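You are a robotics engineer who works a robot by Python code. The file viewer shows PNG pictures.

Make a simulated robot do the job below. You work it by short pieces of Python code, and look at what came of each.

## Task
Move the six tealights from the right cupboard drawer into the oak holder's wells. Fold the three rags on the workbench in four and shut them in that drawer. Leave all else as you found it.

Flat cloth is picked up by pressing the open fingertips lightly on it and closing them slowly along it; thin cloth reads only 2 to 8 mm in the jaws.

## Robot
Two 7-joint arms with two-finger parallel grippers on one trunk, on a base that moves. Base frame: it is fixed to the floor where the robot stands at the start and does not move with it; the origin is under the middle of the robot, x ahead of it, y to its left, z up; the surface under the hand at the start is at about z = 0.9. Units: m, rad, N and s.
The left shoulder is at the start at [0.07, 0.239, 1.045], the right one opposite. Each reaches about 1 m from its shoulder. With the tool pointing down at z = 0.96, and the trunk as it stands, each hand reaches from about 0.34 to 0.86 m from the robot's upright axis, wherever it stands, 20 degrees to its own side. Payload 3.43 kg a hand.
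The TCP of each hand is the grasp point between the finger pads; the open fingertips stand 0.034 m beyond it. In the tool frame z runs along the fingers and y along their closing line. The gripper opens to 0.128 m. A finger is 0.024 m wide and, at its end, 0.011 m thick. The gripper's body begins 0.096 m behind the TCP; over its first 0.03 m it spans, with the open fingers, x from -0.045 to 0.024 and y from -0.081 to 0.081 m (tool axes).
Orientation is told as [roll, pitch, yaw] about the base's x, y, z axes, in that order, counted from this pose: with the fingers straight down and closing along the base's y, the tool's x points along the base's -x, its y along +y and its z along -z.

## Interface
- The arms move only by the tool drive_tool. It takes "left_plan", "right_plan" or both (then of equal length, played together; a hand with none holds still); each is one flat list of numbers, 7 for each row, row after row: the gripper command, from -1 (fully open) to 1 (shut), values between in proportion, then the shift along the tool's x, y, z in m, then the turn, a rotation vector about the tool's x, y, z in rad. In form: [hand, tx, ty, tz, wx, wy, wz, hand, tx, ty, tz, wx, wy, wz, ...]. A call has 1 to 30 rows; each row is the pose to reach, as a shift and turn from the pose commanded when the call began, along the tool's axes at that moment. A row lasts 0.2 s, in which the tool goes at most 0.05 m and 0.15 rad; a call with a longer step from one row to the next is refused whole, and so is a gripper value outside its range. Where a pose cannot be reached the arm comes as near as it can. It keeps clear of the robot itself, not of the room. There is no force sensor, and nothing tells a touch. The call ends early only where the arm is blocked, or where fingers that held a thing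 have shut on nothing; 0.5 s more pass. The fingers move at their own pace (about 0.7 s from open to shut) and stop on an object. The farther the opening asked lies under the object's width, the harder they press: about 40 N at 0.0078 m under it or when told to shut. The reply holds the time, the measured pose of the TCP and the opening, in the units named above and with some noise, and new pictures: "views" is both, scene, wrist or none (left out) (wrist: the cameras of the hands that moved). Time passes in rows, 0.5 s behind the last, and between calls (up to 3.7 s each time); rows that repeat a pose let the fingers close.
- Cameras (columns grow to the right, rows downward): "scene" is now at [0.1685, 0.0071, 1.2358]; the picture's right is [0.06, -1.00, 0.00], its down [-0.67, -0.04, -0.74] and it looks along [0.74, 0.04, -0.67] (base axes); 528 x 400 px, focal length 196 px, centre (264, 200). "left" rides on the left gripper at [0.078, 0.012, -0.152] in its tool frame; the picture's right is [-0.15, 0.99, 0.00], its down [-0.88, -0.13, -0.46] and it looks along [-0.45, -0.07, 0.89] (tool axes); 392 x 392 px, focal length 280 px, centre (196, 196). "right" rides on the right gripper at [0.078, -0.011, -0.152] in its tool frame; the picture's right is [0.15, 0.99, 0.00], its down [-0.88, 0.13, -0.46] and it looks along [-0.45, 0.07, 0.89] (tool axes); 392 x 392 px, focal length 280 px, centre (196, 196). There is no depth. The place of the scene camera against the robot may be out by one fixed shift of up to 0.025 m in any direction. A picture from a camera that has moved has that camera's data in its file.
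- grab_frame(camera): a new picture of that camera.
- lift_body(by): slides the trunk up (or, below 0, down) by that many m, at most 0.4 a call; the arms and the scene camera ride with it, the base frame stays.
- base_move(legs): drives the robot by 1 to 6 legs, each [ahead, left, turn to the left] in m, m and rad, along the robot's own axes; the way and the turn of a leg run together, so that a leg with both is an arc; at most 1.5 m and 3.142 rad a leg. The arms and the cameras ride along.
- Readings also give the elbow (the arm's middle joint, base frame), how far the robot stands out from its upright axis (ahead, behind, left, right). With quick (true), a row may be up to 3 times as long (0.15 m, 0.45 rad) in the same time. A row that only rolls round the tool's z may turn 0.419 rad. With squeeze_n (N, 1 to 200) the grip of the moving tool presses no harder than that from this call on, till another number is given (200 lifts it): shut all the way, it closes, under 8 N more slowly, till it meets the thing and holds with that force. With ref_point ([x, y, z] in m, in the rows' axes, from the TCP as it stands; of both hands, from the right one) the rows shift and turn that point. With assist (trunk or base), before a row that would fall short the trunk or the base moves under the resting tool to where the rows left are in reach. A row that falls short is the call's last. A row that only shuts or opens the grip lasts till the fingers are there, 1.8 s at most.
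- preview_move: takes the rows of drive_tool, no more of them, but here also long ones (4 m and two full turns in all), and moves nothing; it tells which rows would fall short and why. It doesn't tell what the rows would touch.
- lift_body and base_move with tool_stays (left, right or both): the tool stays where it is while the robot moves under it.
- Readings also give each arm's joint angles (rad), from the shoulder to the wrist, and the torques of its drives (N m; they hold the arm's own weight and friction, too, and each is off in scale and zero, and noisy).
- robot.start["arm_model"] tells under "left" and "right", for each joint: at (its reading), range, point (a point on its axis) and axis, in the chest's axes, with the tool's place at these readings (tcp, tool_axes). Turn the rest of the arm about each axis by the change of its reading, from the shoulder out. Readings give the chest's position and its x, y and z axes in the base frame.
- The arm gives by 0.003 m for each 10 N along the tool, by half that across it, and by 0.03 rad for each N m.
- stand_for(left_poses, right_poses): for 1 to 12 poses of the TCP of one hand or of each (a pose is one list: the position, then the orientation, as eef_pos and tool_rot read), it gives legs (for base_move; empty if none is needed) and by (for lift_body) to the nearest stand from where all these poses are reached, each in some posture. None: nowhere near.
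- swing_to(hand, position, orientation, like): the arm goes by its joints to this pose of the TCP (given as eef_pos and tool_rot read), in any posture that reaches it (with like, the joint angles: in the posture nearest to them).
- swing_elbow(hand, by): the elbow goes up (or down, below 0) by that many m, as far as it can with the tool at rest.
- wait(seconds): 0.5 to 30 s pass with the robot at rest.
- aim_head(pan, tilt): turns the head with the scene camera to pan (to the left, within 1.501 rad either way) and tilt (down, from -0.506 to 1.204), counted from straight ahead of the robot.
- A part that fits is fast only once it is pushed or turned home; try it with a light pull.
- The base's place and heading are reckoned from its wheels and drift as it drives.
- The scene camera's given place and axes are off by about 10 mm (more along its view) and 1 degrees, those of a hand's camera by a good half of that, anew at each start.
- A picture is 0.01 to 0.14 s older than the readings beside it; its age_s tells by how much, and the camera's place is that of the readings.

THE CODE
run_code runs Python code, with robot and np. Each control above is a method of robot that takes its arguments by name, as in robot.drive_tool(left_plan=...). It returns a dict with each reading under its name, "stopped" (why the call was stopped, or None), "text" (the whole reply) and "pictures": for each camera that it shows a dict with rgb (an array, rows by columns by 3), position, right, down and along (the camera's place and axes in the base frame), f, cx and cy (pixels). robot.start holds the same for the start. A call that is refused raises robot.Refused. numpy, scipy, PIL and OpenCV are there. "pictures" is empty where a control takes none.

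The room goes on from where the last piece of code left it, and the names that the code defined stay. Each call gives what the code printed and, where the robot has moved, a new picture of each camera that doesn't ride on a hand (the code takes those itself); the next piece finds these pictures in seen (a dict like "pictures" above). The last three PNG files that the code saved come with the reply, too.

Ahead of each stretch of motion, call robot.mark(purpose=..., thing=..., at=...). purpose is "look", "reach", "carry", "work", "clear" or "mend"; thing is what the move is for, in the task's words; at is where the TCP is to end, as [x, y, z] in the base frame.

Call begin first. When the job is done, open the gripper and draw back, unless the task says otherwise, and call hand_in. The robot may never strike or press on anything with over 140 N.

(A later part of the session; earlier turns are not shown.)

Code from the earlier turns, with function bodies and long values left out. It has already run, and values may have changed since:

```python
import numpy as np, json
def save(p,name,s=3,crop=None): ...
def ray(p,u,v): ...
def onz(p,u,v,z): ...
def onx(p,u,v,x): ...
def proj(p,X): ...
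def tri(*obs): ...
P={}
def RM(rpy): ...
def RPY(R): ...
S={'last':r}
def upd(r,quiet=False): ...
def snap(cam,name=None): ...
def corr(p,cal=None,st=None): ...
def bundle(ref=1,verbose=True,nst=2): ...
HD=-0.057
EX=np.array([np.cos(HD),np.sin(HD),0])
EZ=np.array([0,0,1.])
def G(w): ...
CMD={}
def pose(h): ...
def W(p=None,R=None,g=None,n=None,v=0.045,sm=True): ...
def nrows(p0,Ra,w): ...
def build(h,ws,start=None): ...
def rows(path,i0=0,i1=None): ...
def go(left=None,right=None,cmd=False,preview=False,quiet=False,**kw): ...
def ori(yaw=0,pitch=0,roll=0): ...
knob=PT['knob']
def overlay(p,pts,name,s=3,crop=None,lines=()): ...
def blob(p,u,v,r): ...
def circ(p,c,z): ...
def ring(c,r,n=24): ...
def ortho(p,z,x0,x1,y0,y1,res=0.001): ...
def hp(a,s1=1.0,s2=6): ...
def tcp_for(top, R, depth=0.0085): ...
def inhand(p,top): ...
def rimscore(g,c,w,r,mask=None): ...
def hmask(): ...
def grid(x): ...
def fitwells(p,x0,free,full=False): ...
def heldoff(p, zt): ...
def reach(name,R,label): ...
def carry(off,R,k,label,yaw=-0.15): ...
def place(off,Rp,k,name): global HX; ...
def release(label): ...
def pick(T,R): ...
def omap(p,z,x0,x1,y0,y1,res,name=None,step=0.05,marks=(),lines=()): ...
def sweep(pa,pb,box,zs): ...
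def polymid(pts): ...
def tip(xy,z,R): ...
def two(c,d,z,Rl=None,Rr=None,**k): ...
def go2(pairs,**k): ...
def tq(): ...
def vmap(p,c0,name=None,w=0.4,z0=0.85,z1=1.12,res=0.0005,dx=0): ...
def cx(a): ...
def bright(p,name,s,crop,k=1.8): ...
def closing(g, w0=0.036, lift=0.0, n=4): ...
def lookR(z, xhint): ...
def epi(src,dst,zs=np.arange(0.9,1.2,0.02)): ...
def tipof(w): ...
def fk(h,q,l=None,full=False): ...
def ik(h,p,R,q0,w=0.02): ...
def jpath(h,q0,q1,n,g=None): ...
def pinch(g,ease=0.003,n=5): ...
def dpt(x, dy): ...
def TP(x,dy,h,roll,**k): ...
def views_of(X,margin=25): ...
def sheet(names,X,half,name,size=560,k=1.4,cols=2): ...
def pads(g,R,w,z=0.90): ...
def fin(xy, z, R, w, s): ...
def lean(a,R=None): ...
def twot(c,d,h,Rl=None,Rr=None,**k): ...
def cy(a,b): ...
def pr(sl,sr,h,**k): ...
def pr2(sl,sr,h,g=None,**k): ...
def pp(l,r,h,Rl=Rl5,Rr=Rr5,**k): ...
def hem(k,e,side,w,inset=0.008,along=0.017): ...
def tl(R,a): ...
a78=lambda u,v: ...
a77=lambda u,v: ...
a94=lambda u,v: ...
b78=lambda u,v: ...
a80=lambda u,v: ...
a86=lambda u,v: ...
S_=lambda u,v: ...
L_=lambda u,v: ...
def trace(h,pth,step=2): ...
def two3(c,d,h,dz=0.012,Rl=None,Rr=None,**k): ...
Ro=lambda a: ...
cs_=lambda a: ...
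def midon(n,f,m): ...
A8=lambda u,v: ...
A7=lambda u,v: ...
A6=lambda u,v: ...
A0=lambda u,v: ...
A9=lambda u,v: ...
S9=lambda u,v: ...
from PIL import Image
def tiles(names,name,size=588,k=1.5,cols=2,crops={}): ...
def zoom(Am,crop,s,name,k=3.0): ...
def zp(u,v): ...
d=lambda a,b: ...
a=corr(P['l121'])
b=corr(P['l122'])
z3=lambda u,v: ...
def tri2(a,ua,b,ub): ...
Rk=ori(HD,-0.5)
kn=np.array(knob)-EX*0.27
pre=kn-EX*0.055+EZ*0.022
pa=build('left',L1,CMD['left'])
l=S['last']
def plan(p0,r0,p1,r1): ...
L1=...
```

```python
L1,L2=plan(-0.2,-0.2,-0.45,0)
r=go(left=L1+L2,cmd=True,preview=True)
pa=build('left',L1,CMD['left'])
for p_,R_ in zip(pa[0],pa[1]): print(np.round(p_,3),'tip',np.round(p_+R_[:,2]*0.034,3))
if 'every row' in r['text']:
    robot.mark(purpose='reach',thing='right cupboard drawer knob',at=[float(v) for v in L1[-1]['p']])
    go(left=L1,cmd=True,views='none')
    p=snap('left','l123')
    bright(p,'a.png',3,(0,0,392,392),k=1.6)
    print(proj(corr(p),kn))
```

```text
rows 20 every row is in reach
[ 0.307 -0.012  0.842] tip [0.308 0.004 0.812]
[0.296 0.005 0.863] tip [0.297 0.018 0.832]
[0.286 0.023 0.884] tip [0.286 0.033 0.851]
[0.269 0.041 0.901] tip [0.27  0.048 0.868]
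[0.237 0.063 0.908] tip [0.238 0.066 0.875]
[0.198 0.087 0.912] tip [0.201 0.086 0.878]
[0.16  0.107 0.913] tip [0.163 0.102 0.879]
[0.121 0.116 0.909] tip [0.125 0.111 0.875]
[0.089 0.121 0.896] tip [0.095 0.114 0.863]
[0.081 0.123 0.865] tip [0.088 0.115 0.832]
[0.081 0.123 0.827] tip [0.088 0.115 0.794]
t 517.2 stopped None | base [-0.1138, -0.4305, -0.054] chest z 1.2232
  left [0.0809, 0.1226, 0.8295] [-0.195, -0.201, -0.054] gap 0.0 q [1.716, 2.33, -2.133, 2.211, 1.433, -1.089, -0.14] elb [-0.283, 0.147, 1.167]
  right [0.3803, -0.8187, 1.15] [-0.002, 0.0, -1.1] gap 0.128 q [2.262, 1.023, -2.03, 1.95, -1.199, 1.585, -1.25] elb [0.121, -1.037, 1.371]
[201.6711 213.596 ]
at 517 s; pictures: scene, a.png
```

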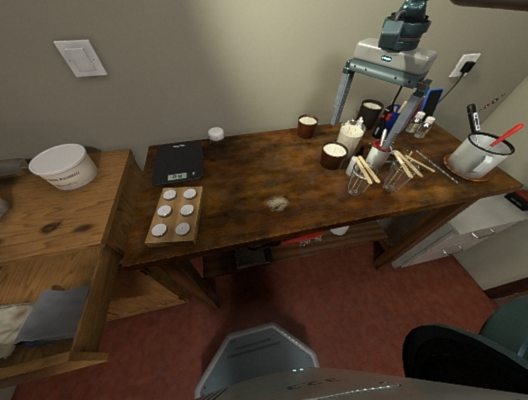

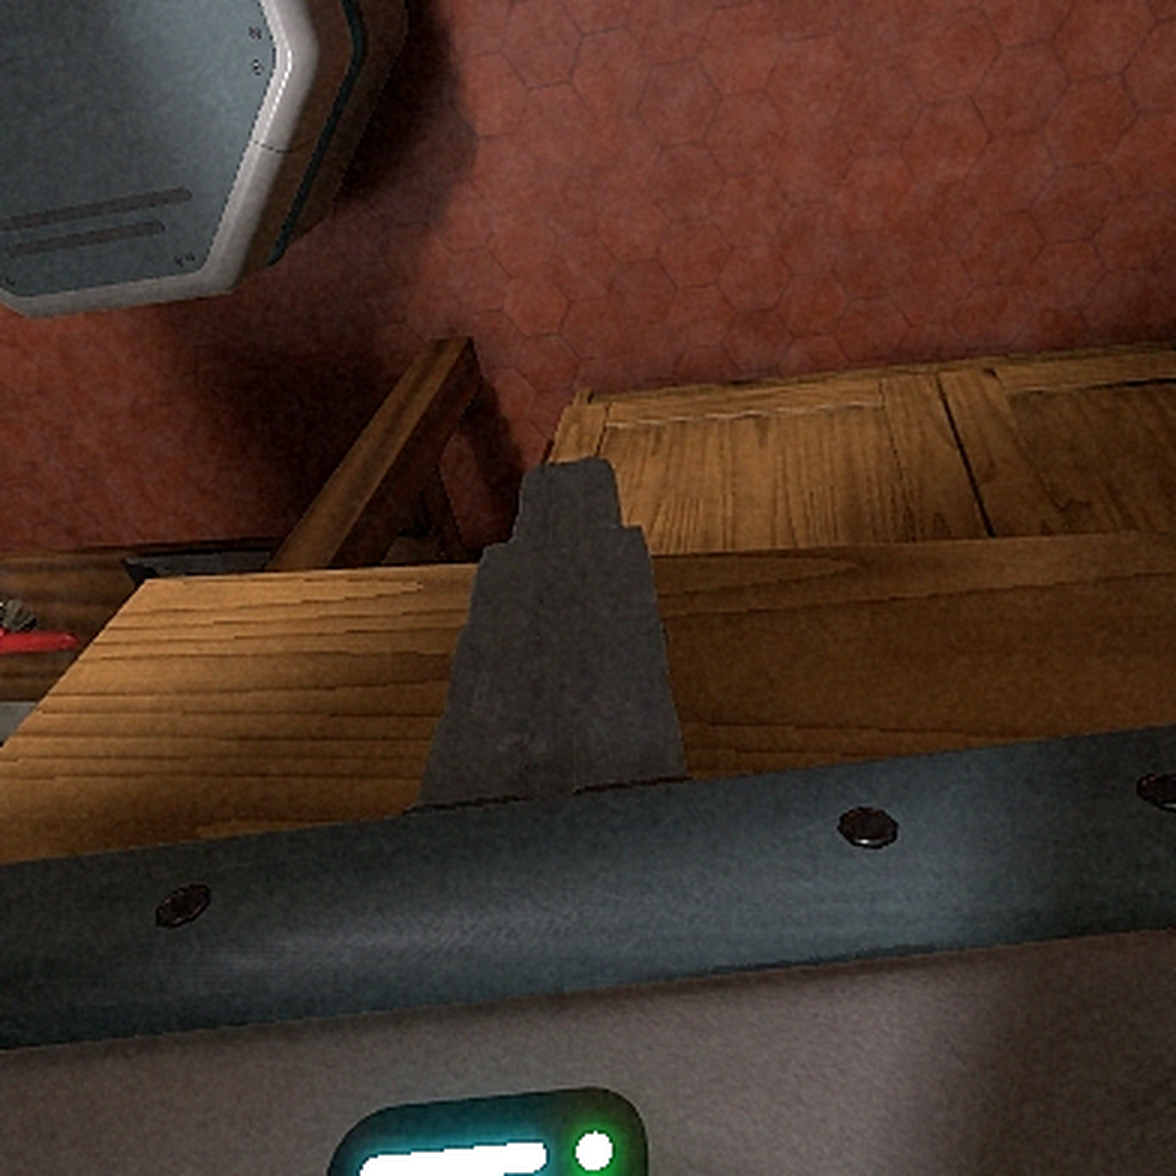

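```python
def cs(s):
    t=np.clip((s+0.04)/0.22,0,1);R=ori(HD,-0.2-0.25*t,-0.2*(1-t));return W(kn+EX*s-R[:,2]*0.026,R,n=1,sm=False)
ss=[-0.028,-0.015,0.005,0.032,0.062,0.092,0.122,0.152,0.18,0.203,0.219,0.229,0.234]
L2=[cs(s) for s in ss]
r=go(left=L2,cmd=True,preview=True)
if 'every row' in r['text']:
    robot.mark(purpose='work',thing='right cupboard drawer',at=[float(v) for v in cs(0.248)['p']])
    go(left=L2,cmd=True,views='none')
    print(CMD['left'][0],S['last']['left_joint torques'] if 'left_joint torques' in S['last'] else [k for k in S['last']])
    p=snap('left','l124')
    bright(p,'a.png',3,(0,0,392,392),k=1.6)
    q=snap('scene','s124');bright(q,'b.png',6,(0,170,180,340),k=1.6)
```

```text
rows 13 every row is in reach
t 520.6 stopped None | base [-0.1138, -0.4306, -0.054] chest z 1.2238
  left [0.3482, 0.1022, 0.8277] [0.002, -0.448, -0.063] gap 0.0 q [1.723, 1.684, -2.267, 2.082, 0.962, -0.728, 0.66] elb [-0.029, 0.231, 1.2]
  right [0.3803, -0.8186, 1.1501] [-0.002, 0.0, -1.101] gap 0.128 q [2.264, 1.025, -2.03, 1.955, -1.201, 1.585, -1.248] elb [0.12, -1.037, 1.371]
[0.3483 0.1021 0.8255] [5.01, -3.73, 9.58, 4.17, -0.57, 0.64, 0.01]
at 521 s; pictures: scene, a.png, b.png
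```

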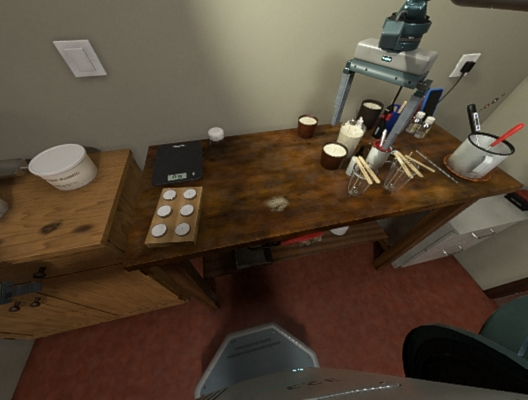

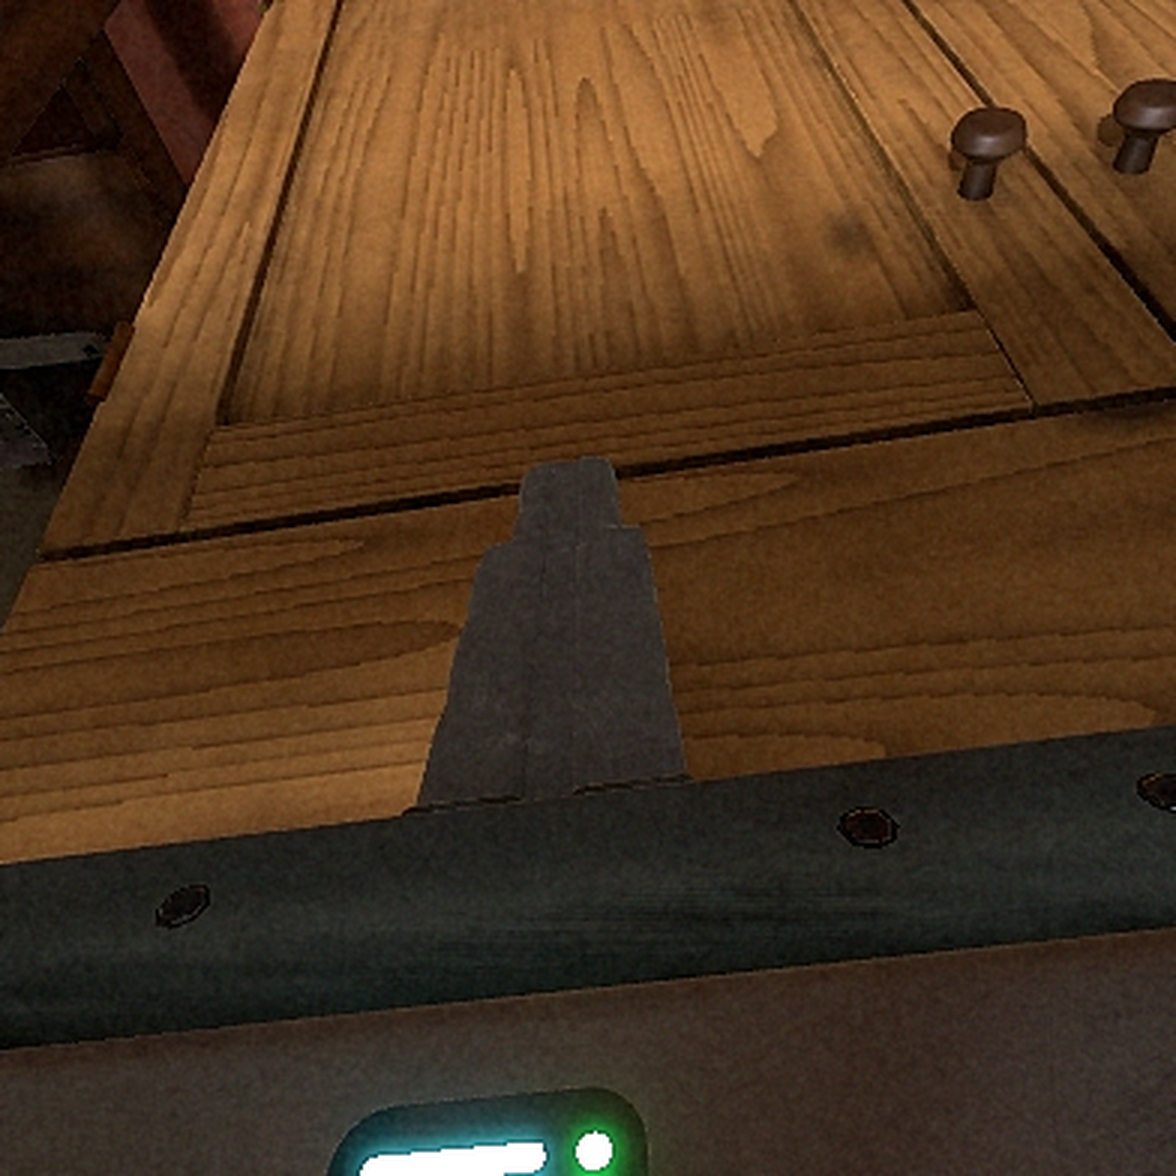

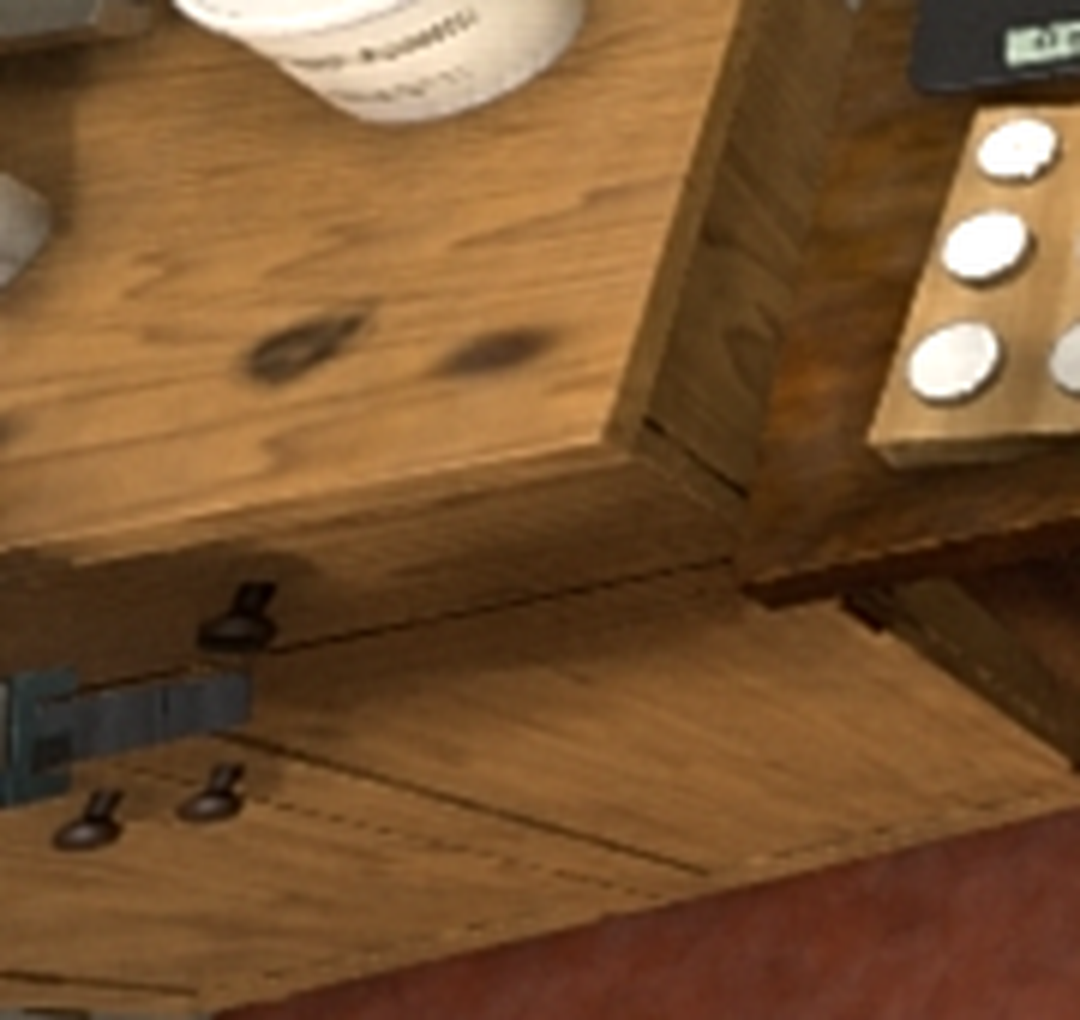

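```python
pe=np.array([0.235,0.16,0.96]);Re=ori(HD,-0.25,-0.1)
L=[W(np.array([0.30,0.115,0.855]),ori(HD,-0.4,-0.03),g=G(0.04),n=2),W(pe,Re,g=-1,n=4,sm=False)]
r=go(left=L,cmd=True,preview=True)
if 'every row' in r['text']:
    robot.mark(purpose='clear',thing='right cupboard drawer',at=[float(v) for v in pe])
    go(left=L,cmd=True,views='none')
    p=snap('left','l125')
    bright(p,'a.png',3,(0,0,392,392),k=1.6)
    q=snap('scene','s125');bright(q,'b.png',2.4,(0,0,528,400),k=1.3)
    Image.fromarray(robot.start['pictures']['scene']['rgb']).resize((1267,960),Image.LANCZOS).save('c.png')
```

```text
rows 6 every row is in reach
t 522.3 stopped None | base [-0.1139, -0.4306, -0.054] chest z 1.2223
  left [0.2344, 0.1591, 0.9625] [-0.098, -0.248, -0.058] gap 0.128 q [1.635, 2.007, -1.7, 2.124, 1.581, -1.267, 0.094] elb [-0.161, 0.212, 1.209]
  right [0.3807, -0.8185, 1.1499] [-0.004, 0.0, -1.1] gap 0.128 q [2.264, 1.023, -2.03, 1.95, -1.199, 1.587, -1.25] elb [0.12, -1.037, 1.37]
at 522 s; pictures: scene, a.png, b.png, c.png
```

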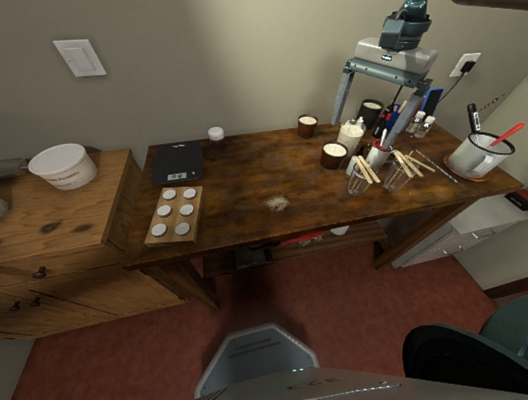

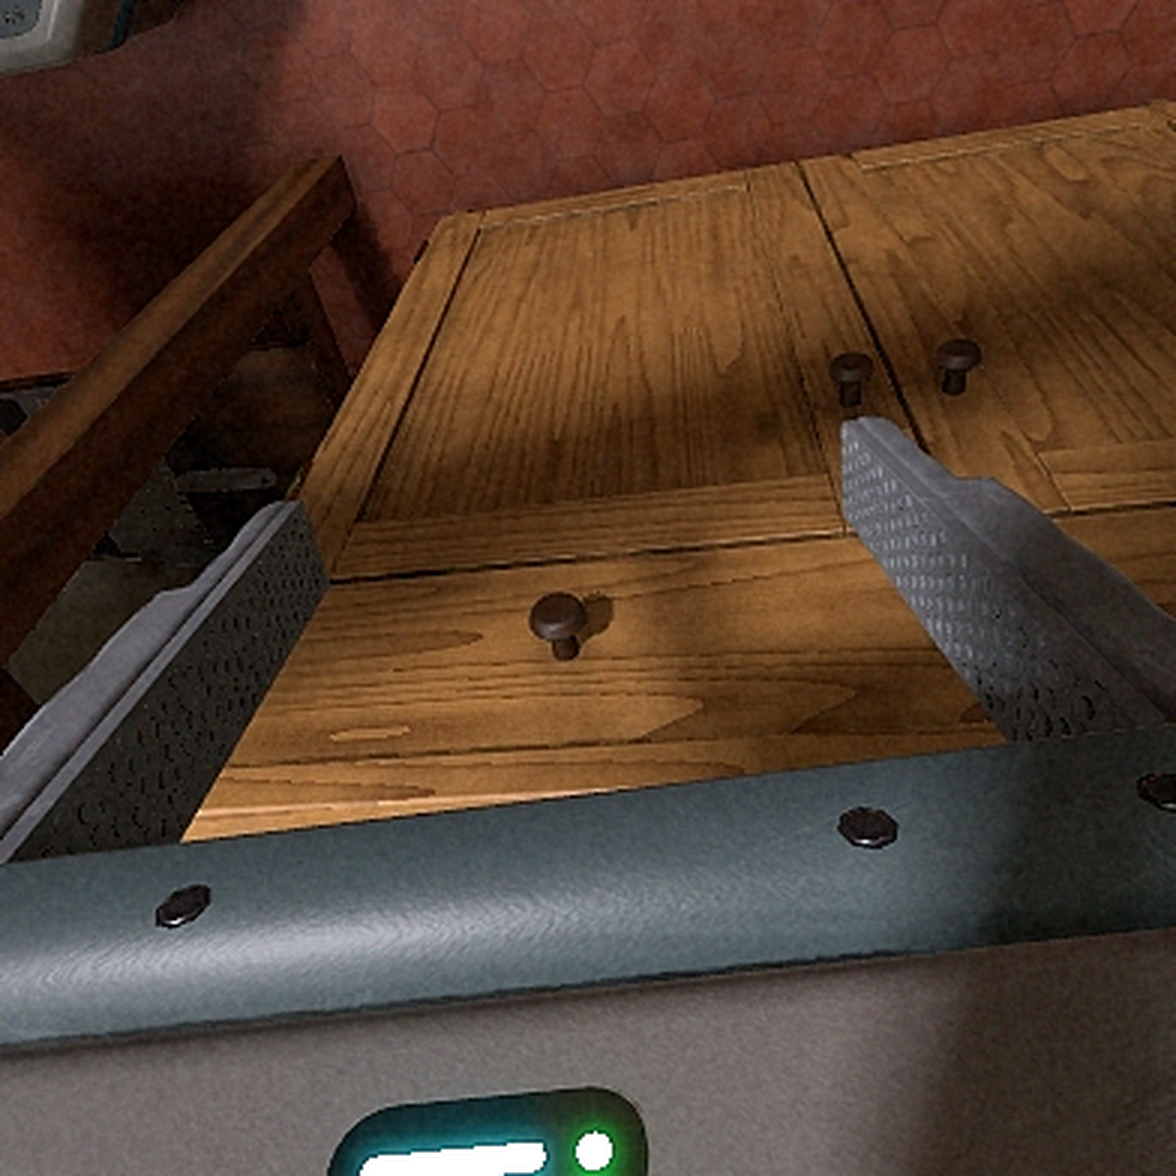

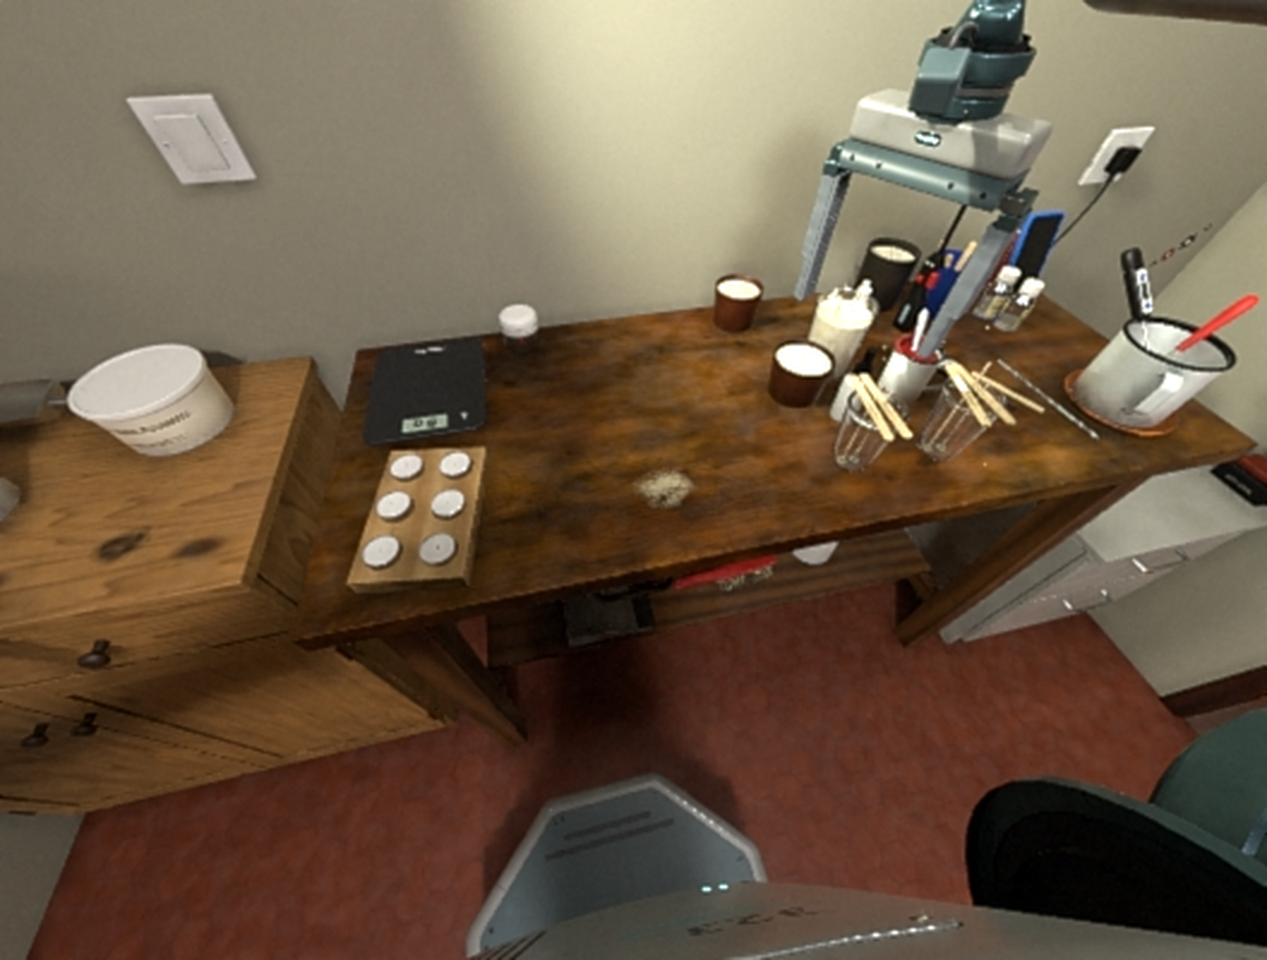

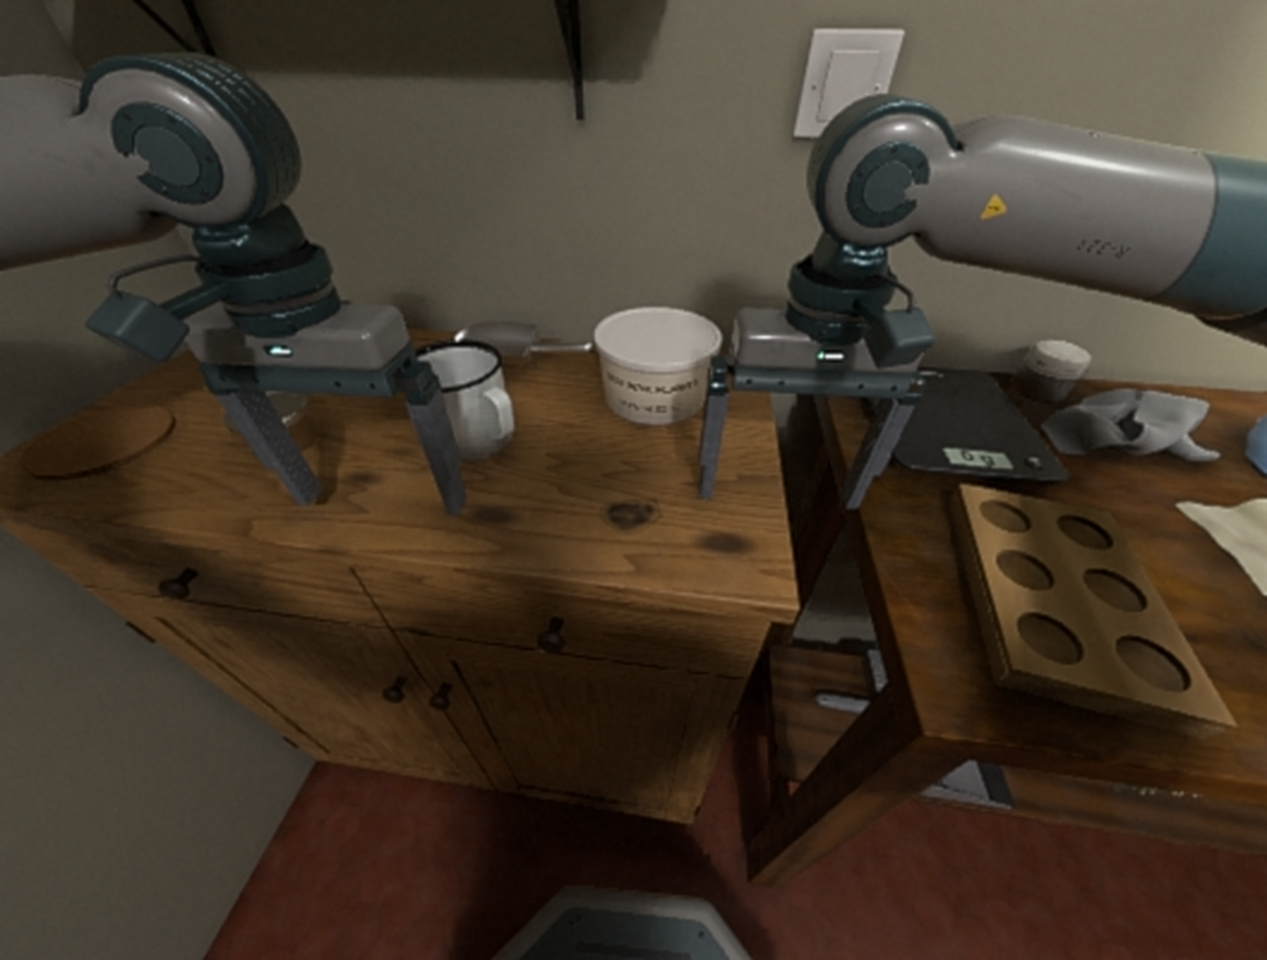

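```python
X,res=tri((corr(P['l125']),*z3(557,615)),(corr(P['s125']),(95+0.5)/2.4-0.5,(660+0.5)/2.4-0.5))
print('knob now',X,res,'at start',knob,'proj',proj(corr(P['l125']),knob)*3)
sc=[k for k in P if P[k].get('cam')=='scene' and np.linalg.norm(np.array(P[k]['position'])[:2]-np.array(P['s125']['position'])[:2])<0.08]
for k in sc[:8]:print(k,P[k]['state'].get('time_s'),np.round(P[k]['position'],3),np.round(P[k]['along'],2))
k0=sc[0]
a=ortho(corr(P[k0]),0.9,0.25,0.85,-1.55,0.35,0.0015);b=ortho(corr(P['s125']),0.9,0.25,0.85,-1.55,0.35,0.0015)
Image.fromarray(np.clip(np.vstack([a,b]).astype(np.float32)*1.4,0,255).astype(np.uint8)).save('a.png')
bright(P['s125'],'b.png',11,(130,170,220,260),k=1.3);
```

```text
knob now [0.395  0.1012 0.8028] [0.001, 0.001] at start [0.3956 0.0994 0.8021] proj [553.4199 616.2988]
s21 103.9 [ 0.037 -0.448  1.394] [ 0.6  -0.08 -0.8 ]
s23 107.5 [ 0.051 -0.504  1.495] [ 0.84 -0.53 -0.1 ]
s24 109.0 [ 0.036 -0.466  1.398] [ 0.61 -0.19 -0.77]
s29 124.8 [ 0.035 -0.468  1.398] [ 0.61 -0.19 -0.77]
s30 127.3 [ 0.037 -0.468  1.398] [ 0.61 -0.19 -0.77]
s31 131.0 [ 0.037 -0.468  1.398] [ 0.61 -0.19 -0.77]
s32 132.3 [ 0.037 -0.468  1.398] [ 0.61 -0.19 -0.77]
s33 133.9 [ 0.037 -0.468  1.398] [ 0.61 -0.19 -0.77]
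at 522 s; pictures: a.png, b.png
```

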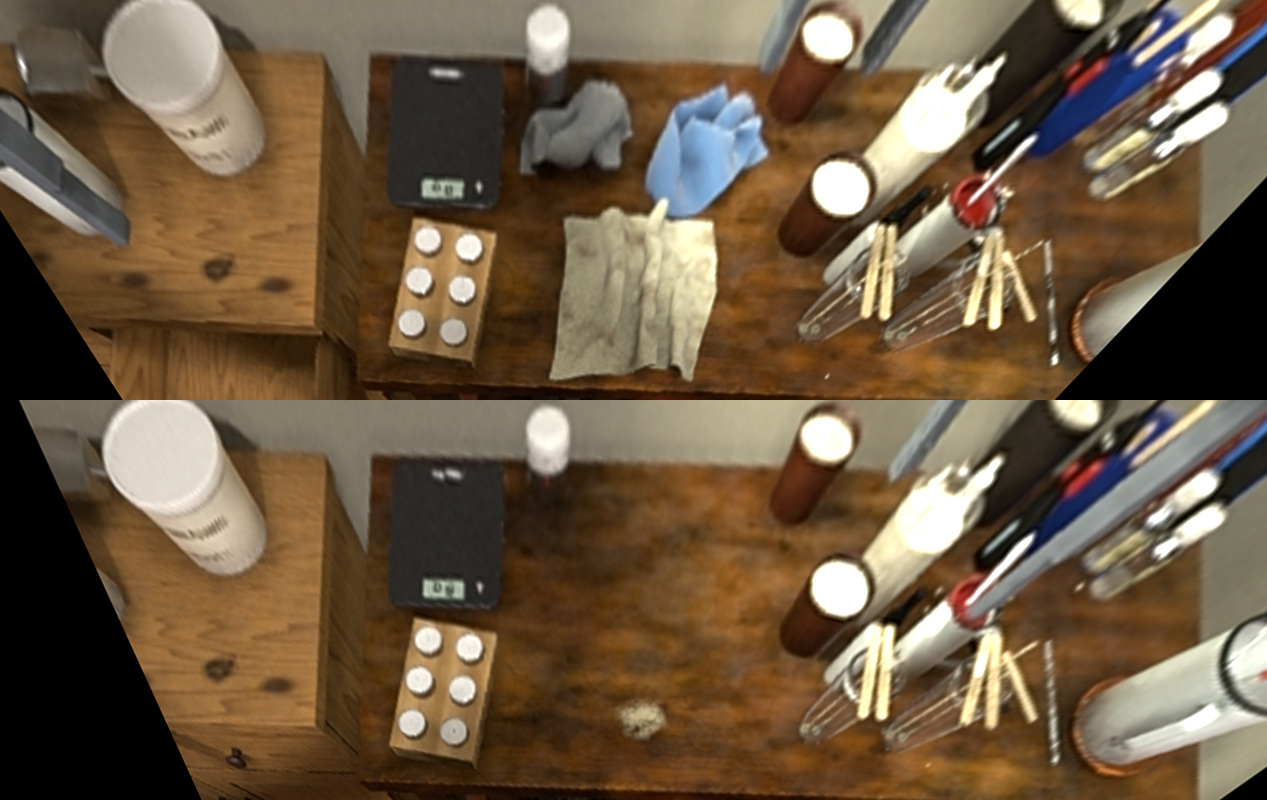

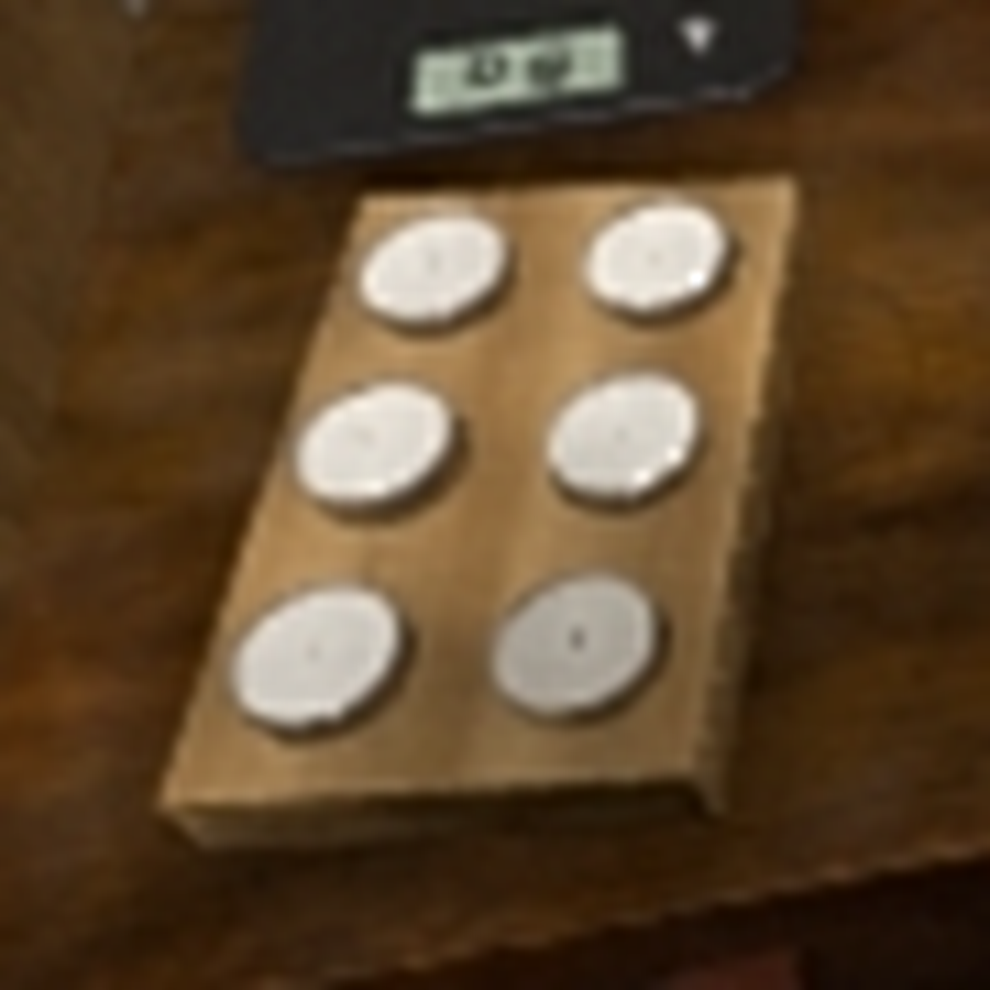

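Request:
hand_in()

```text
Handed in.
```

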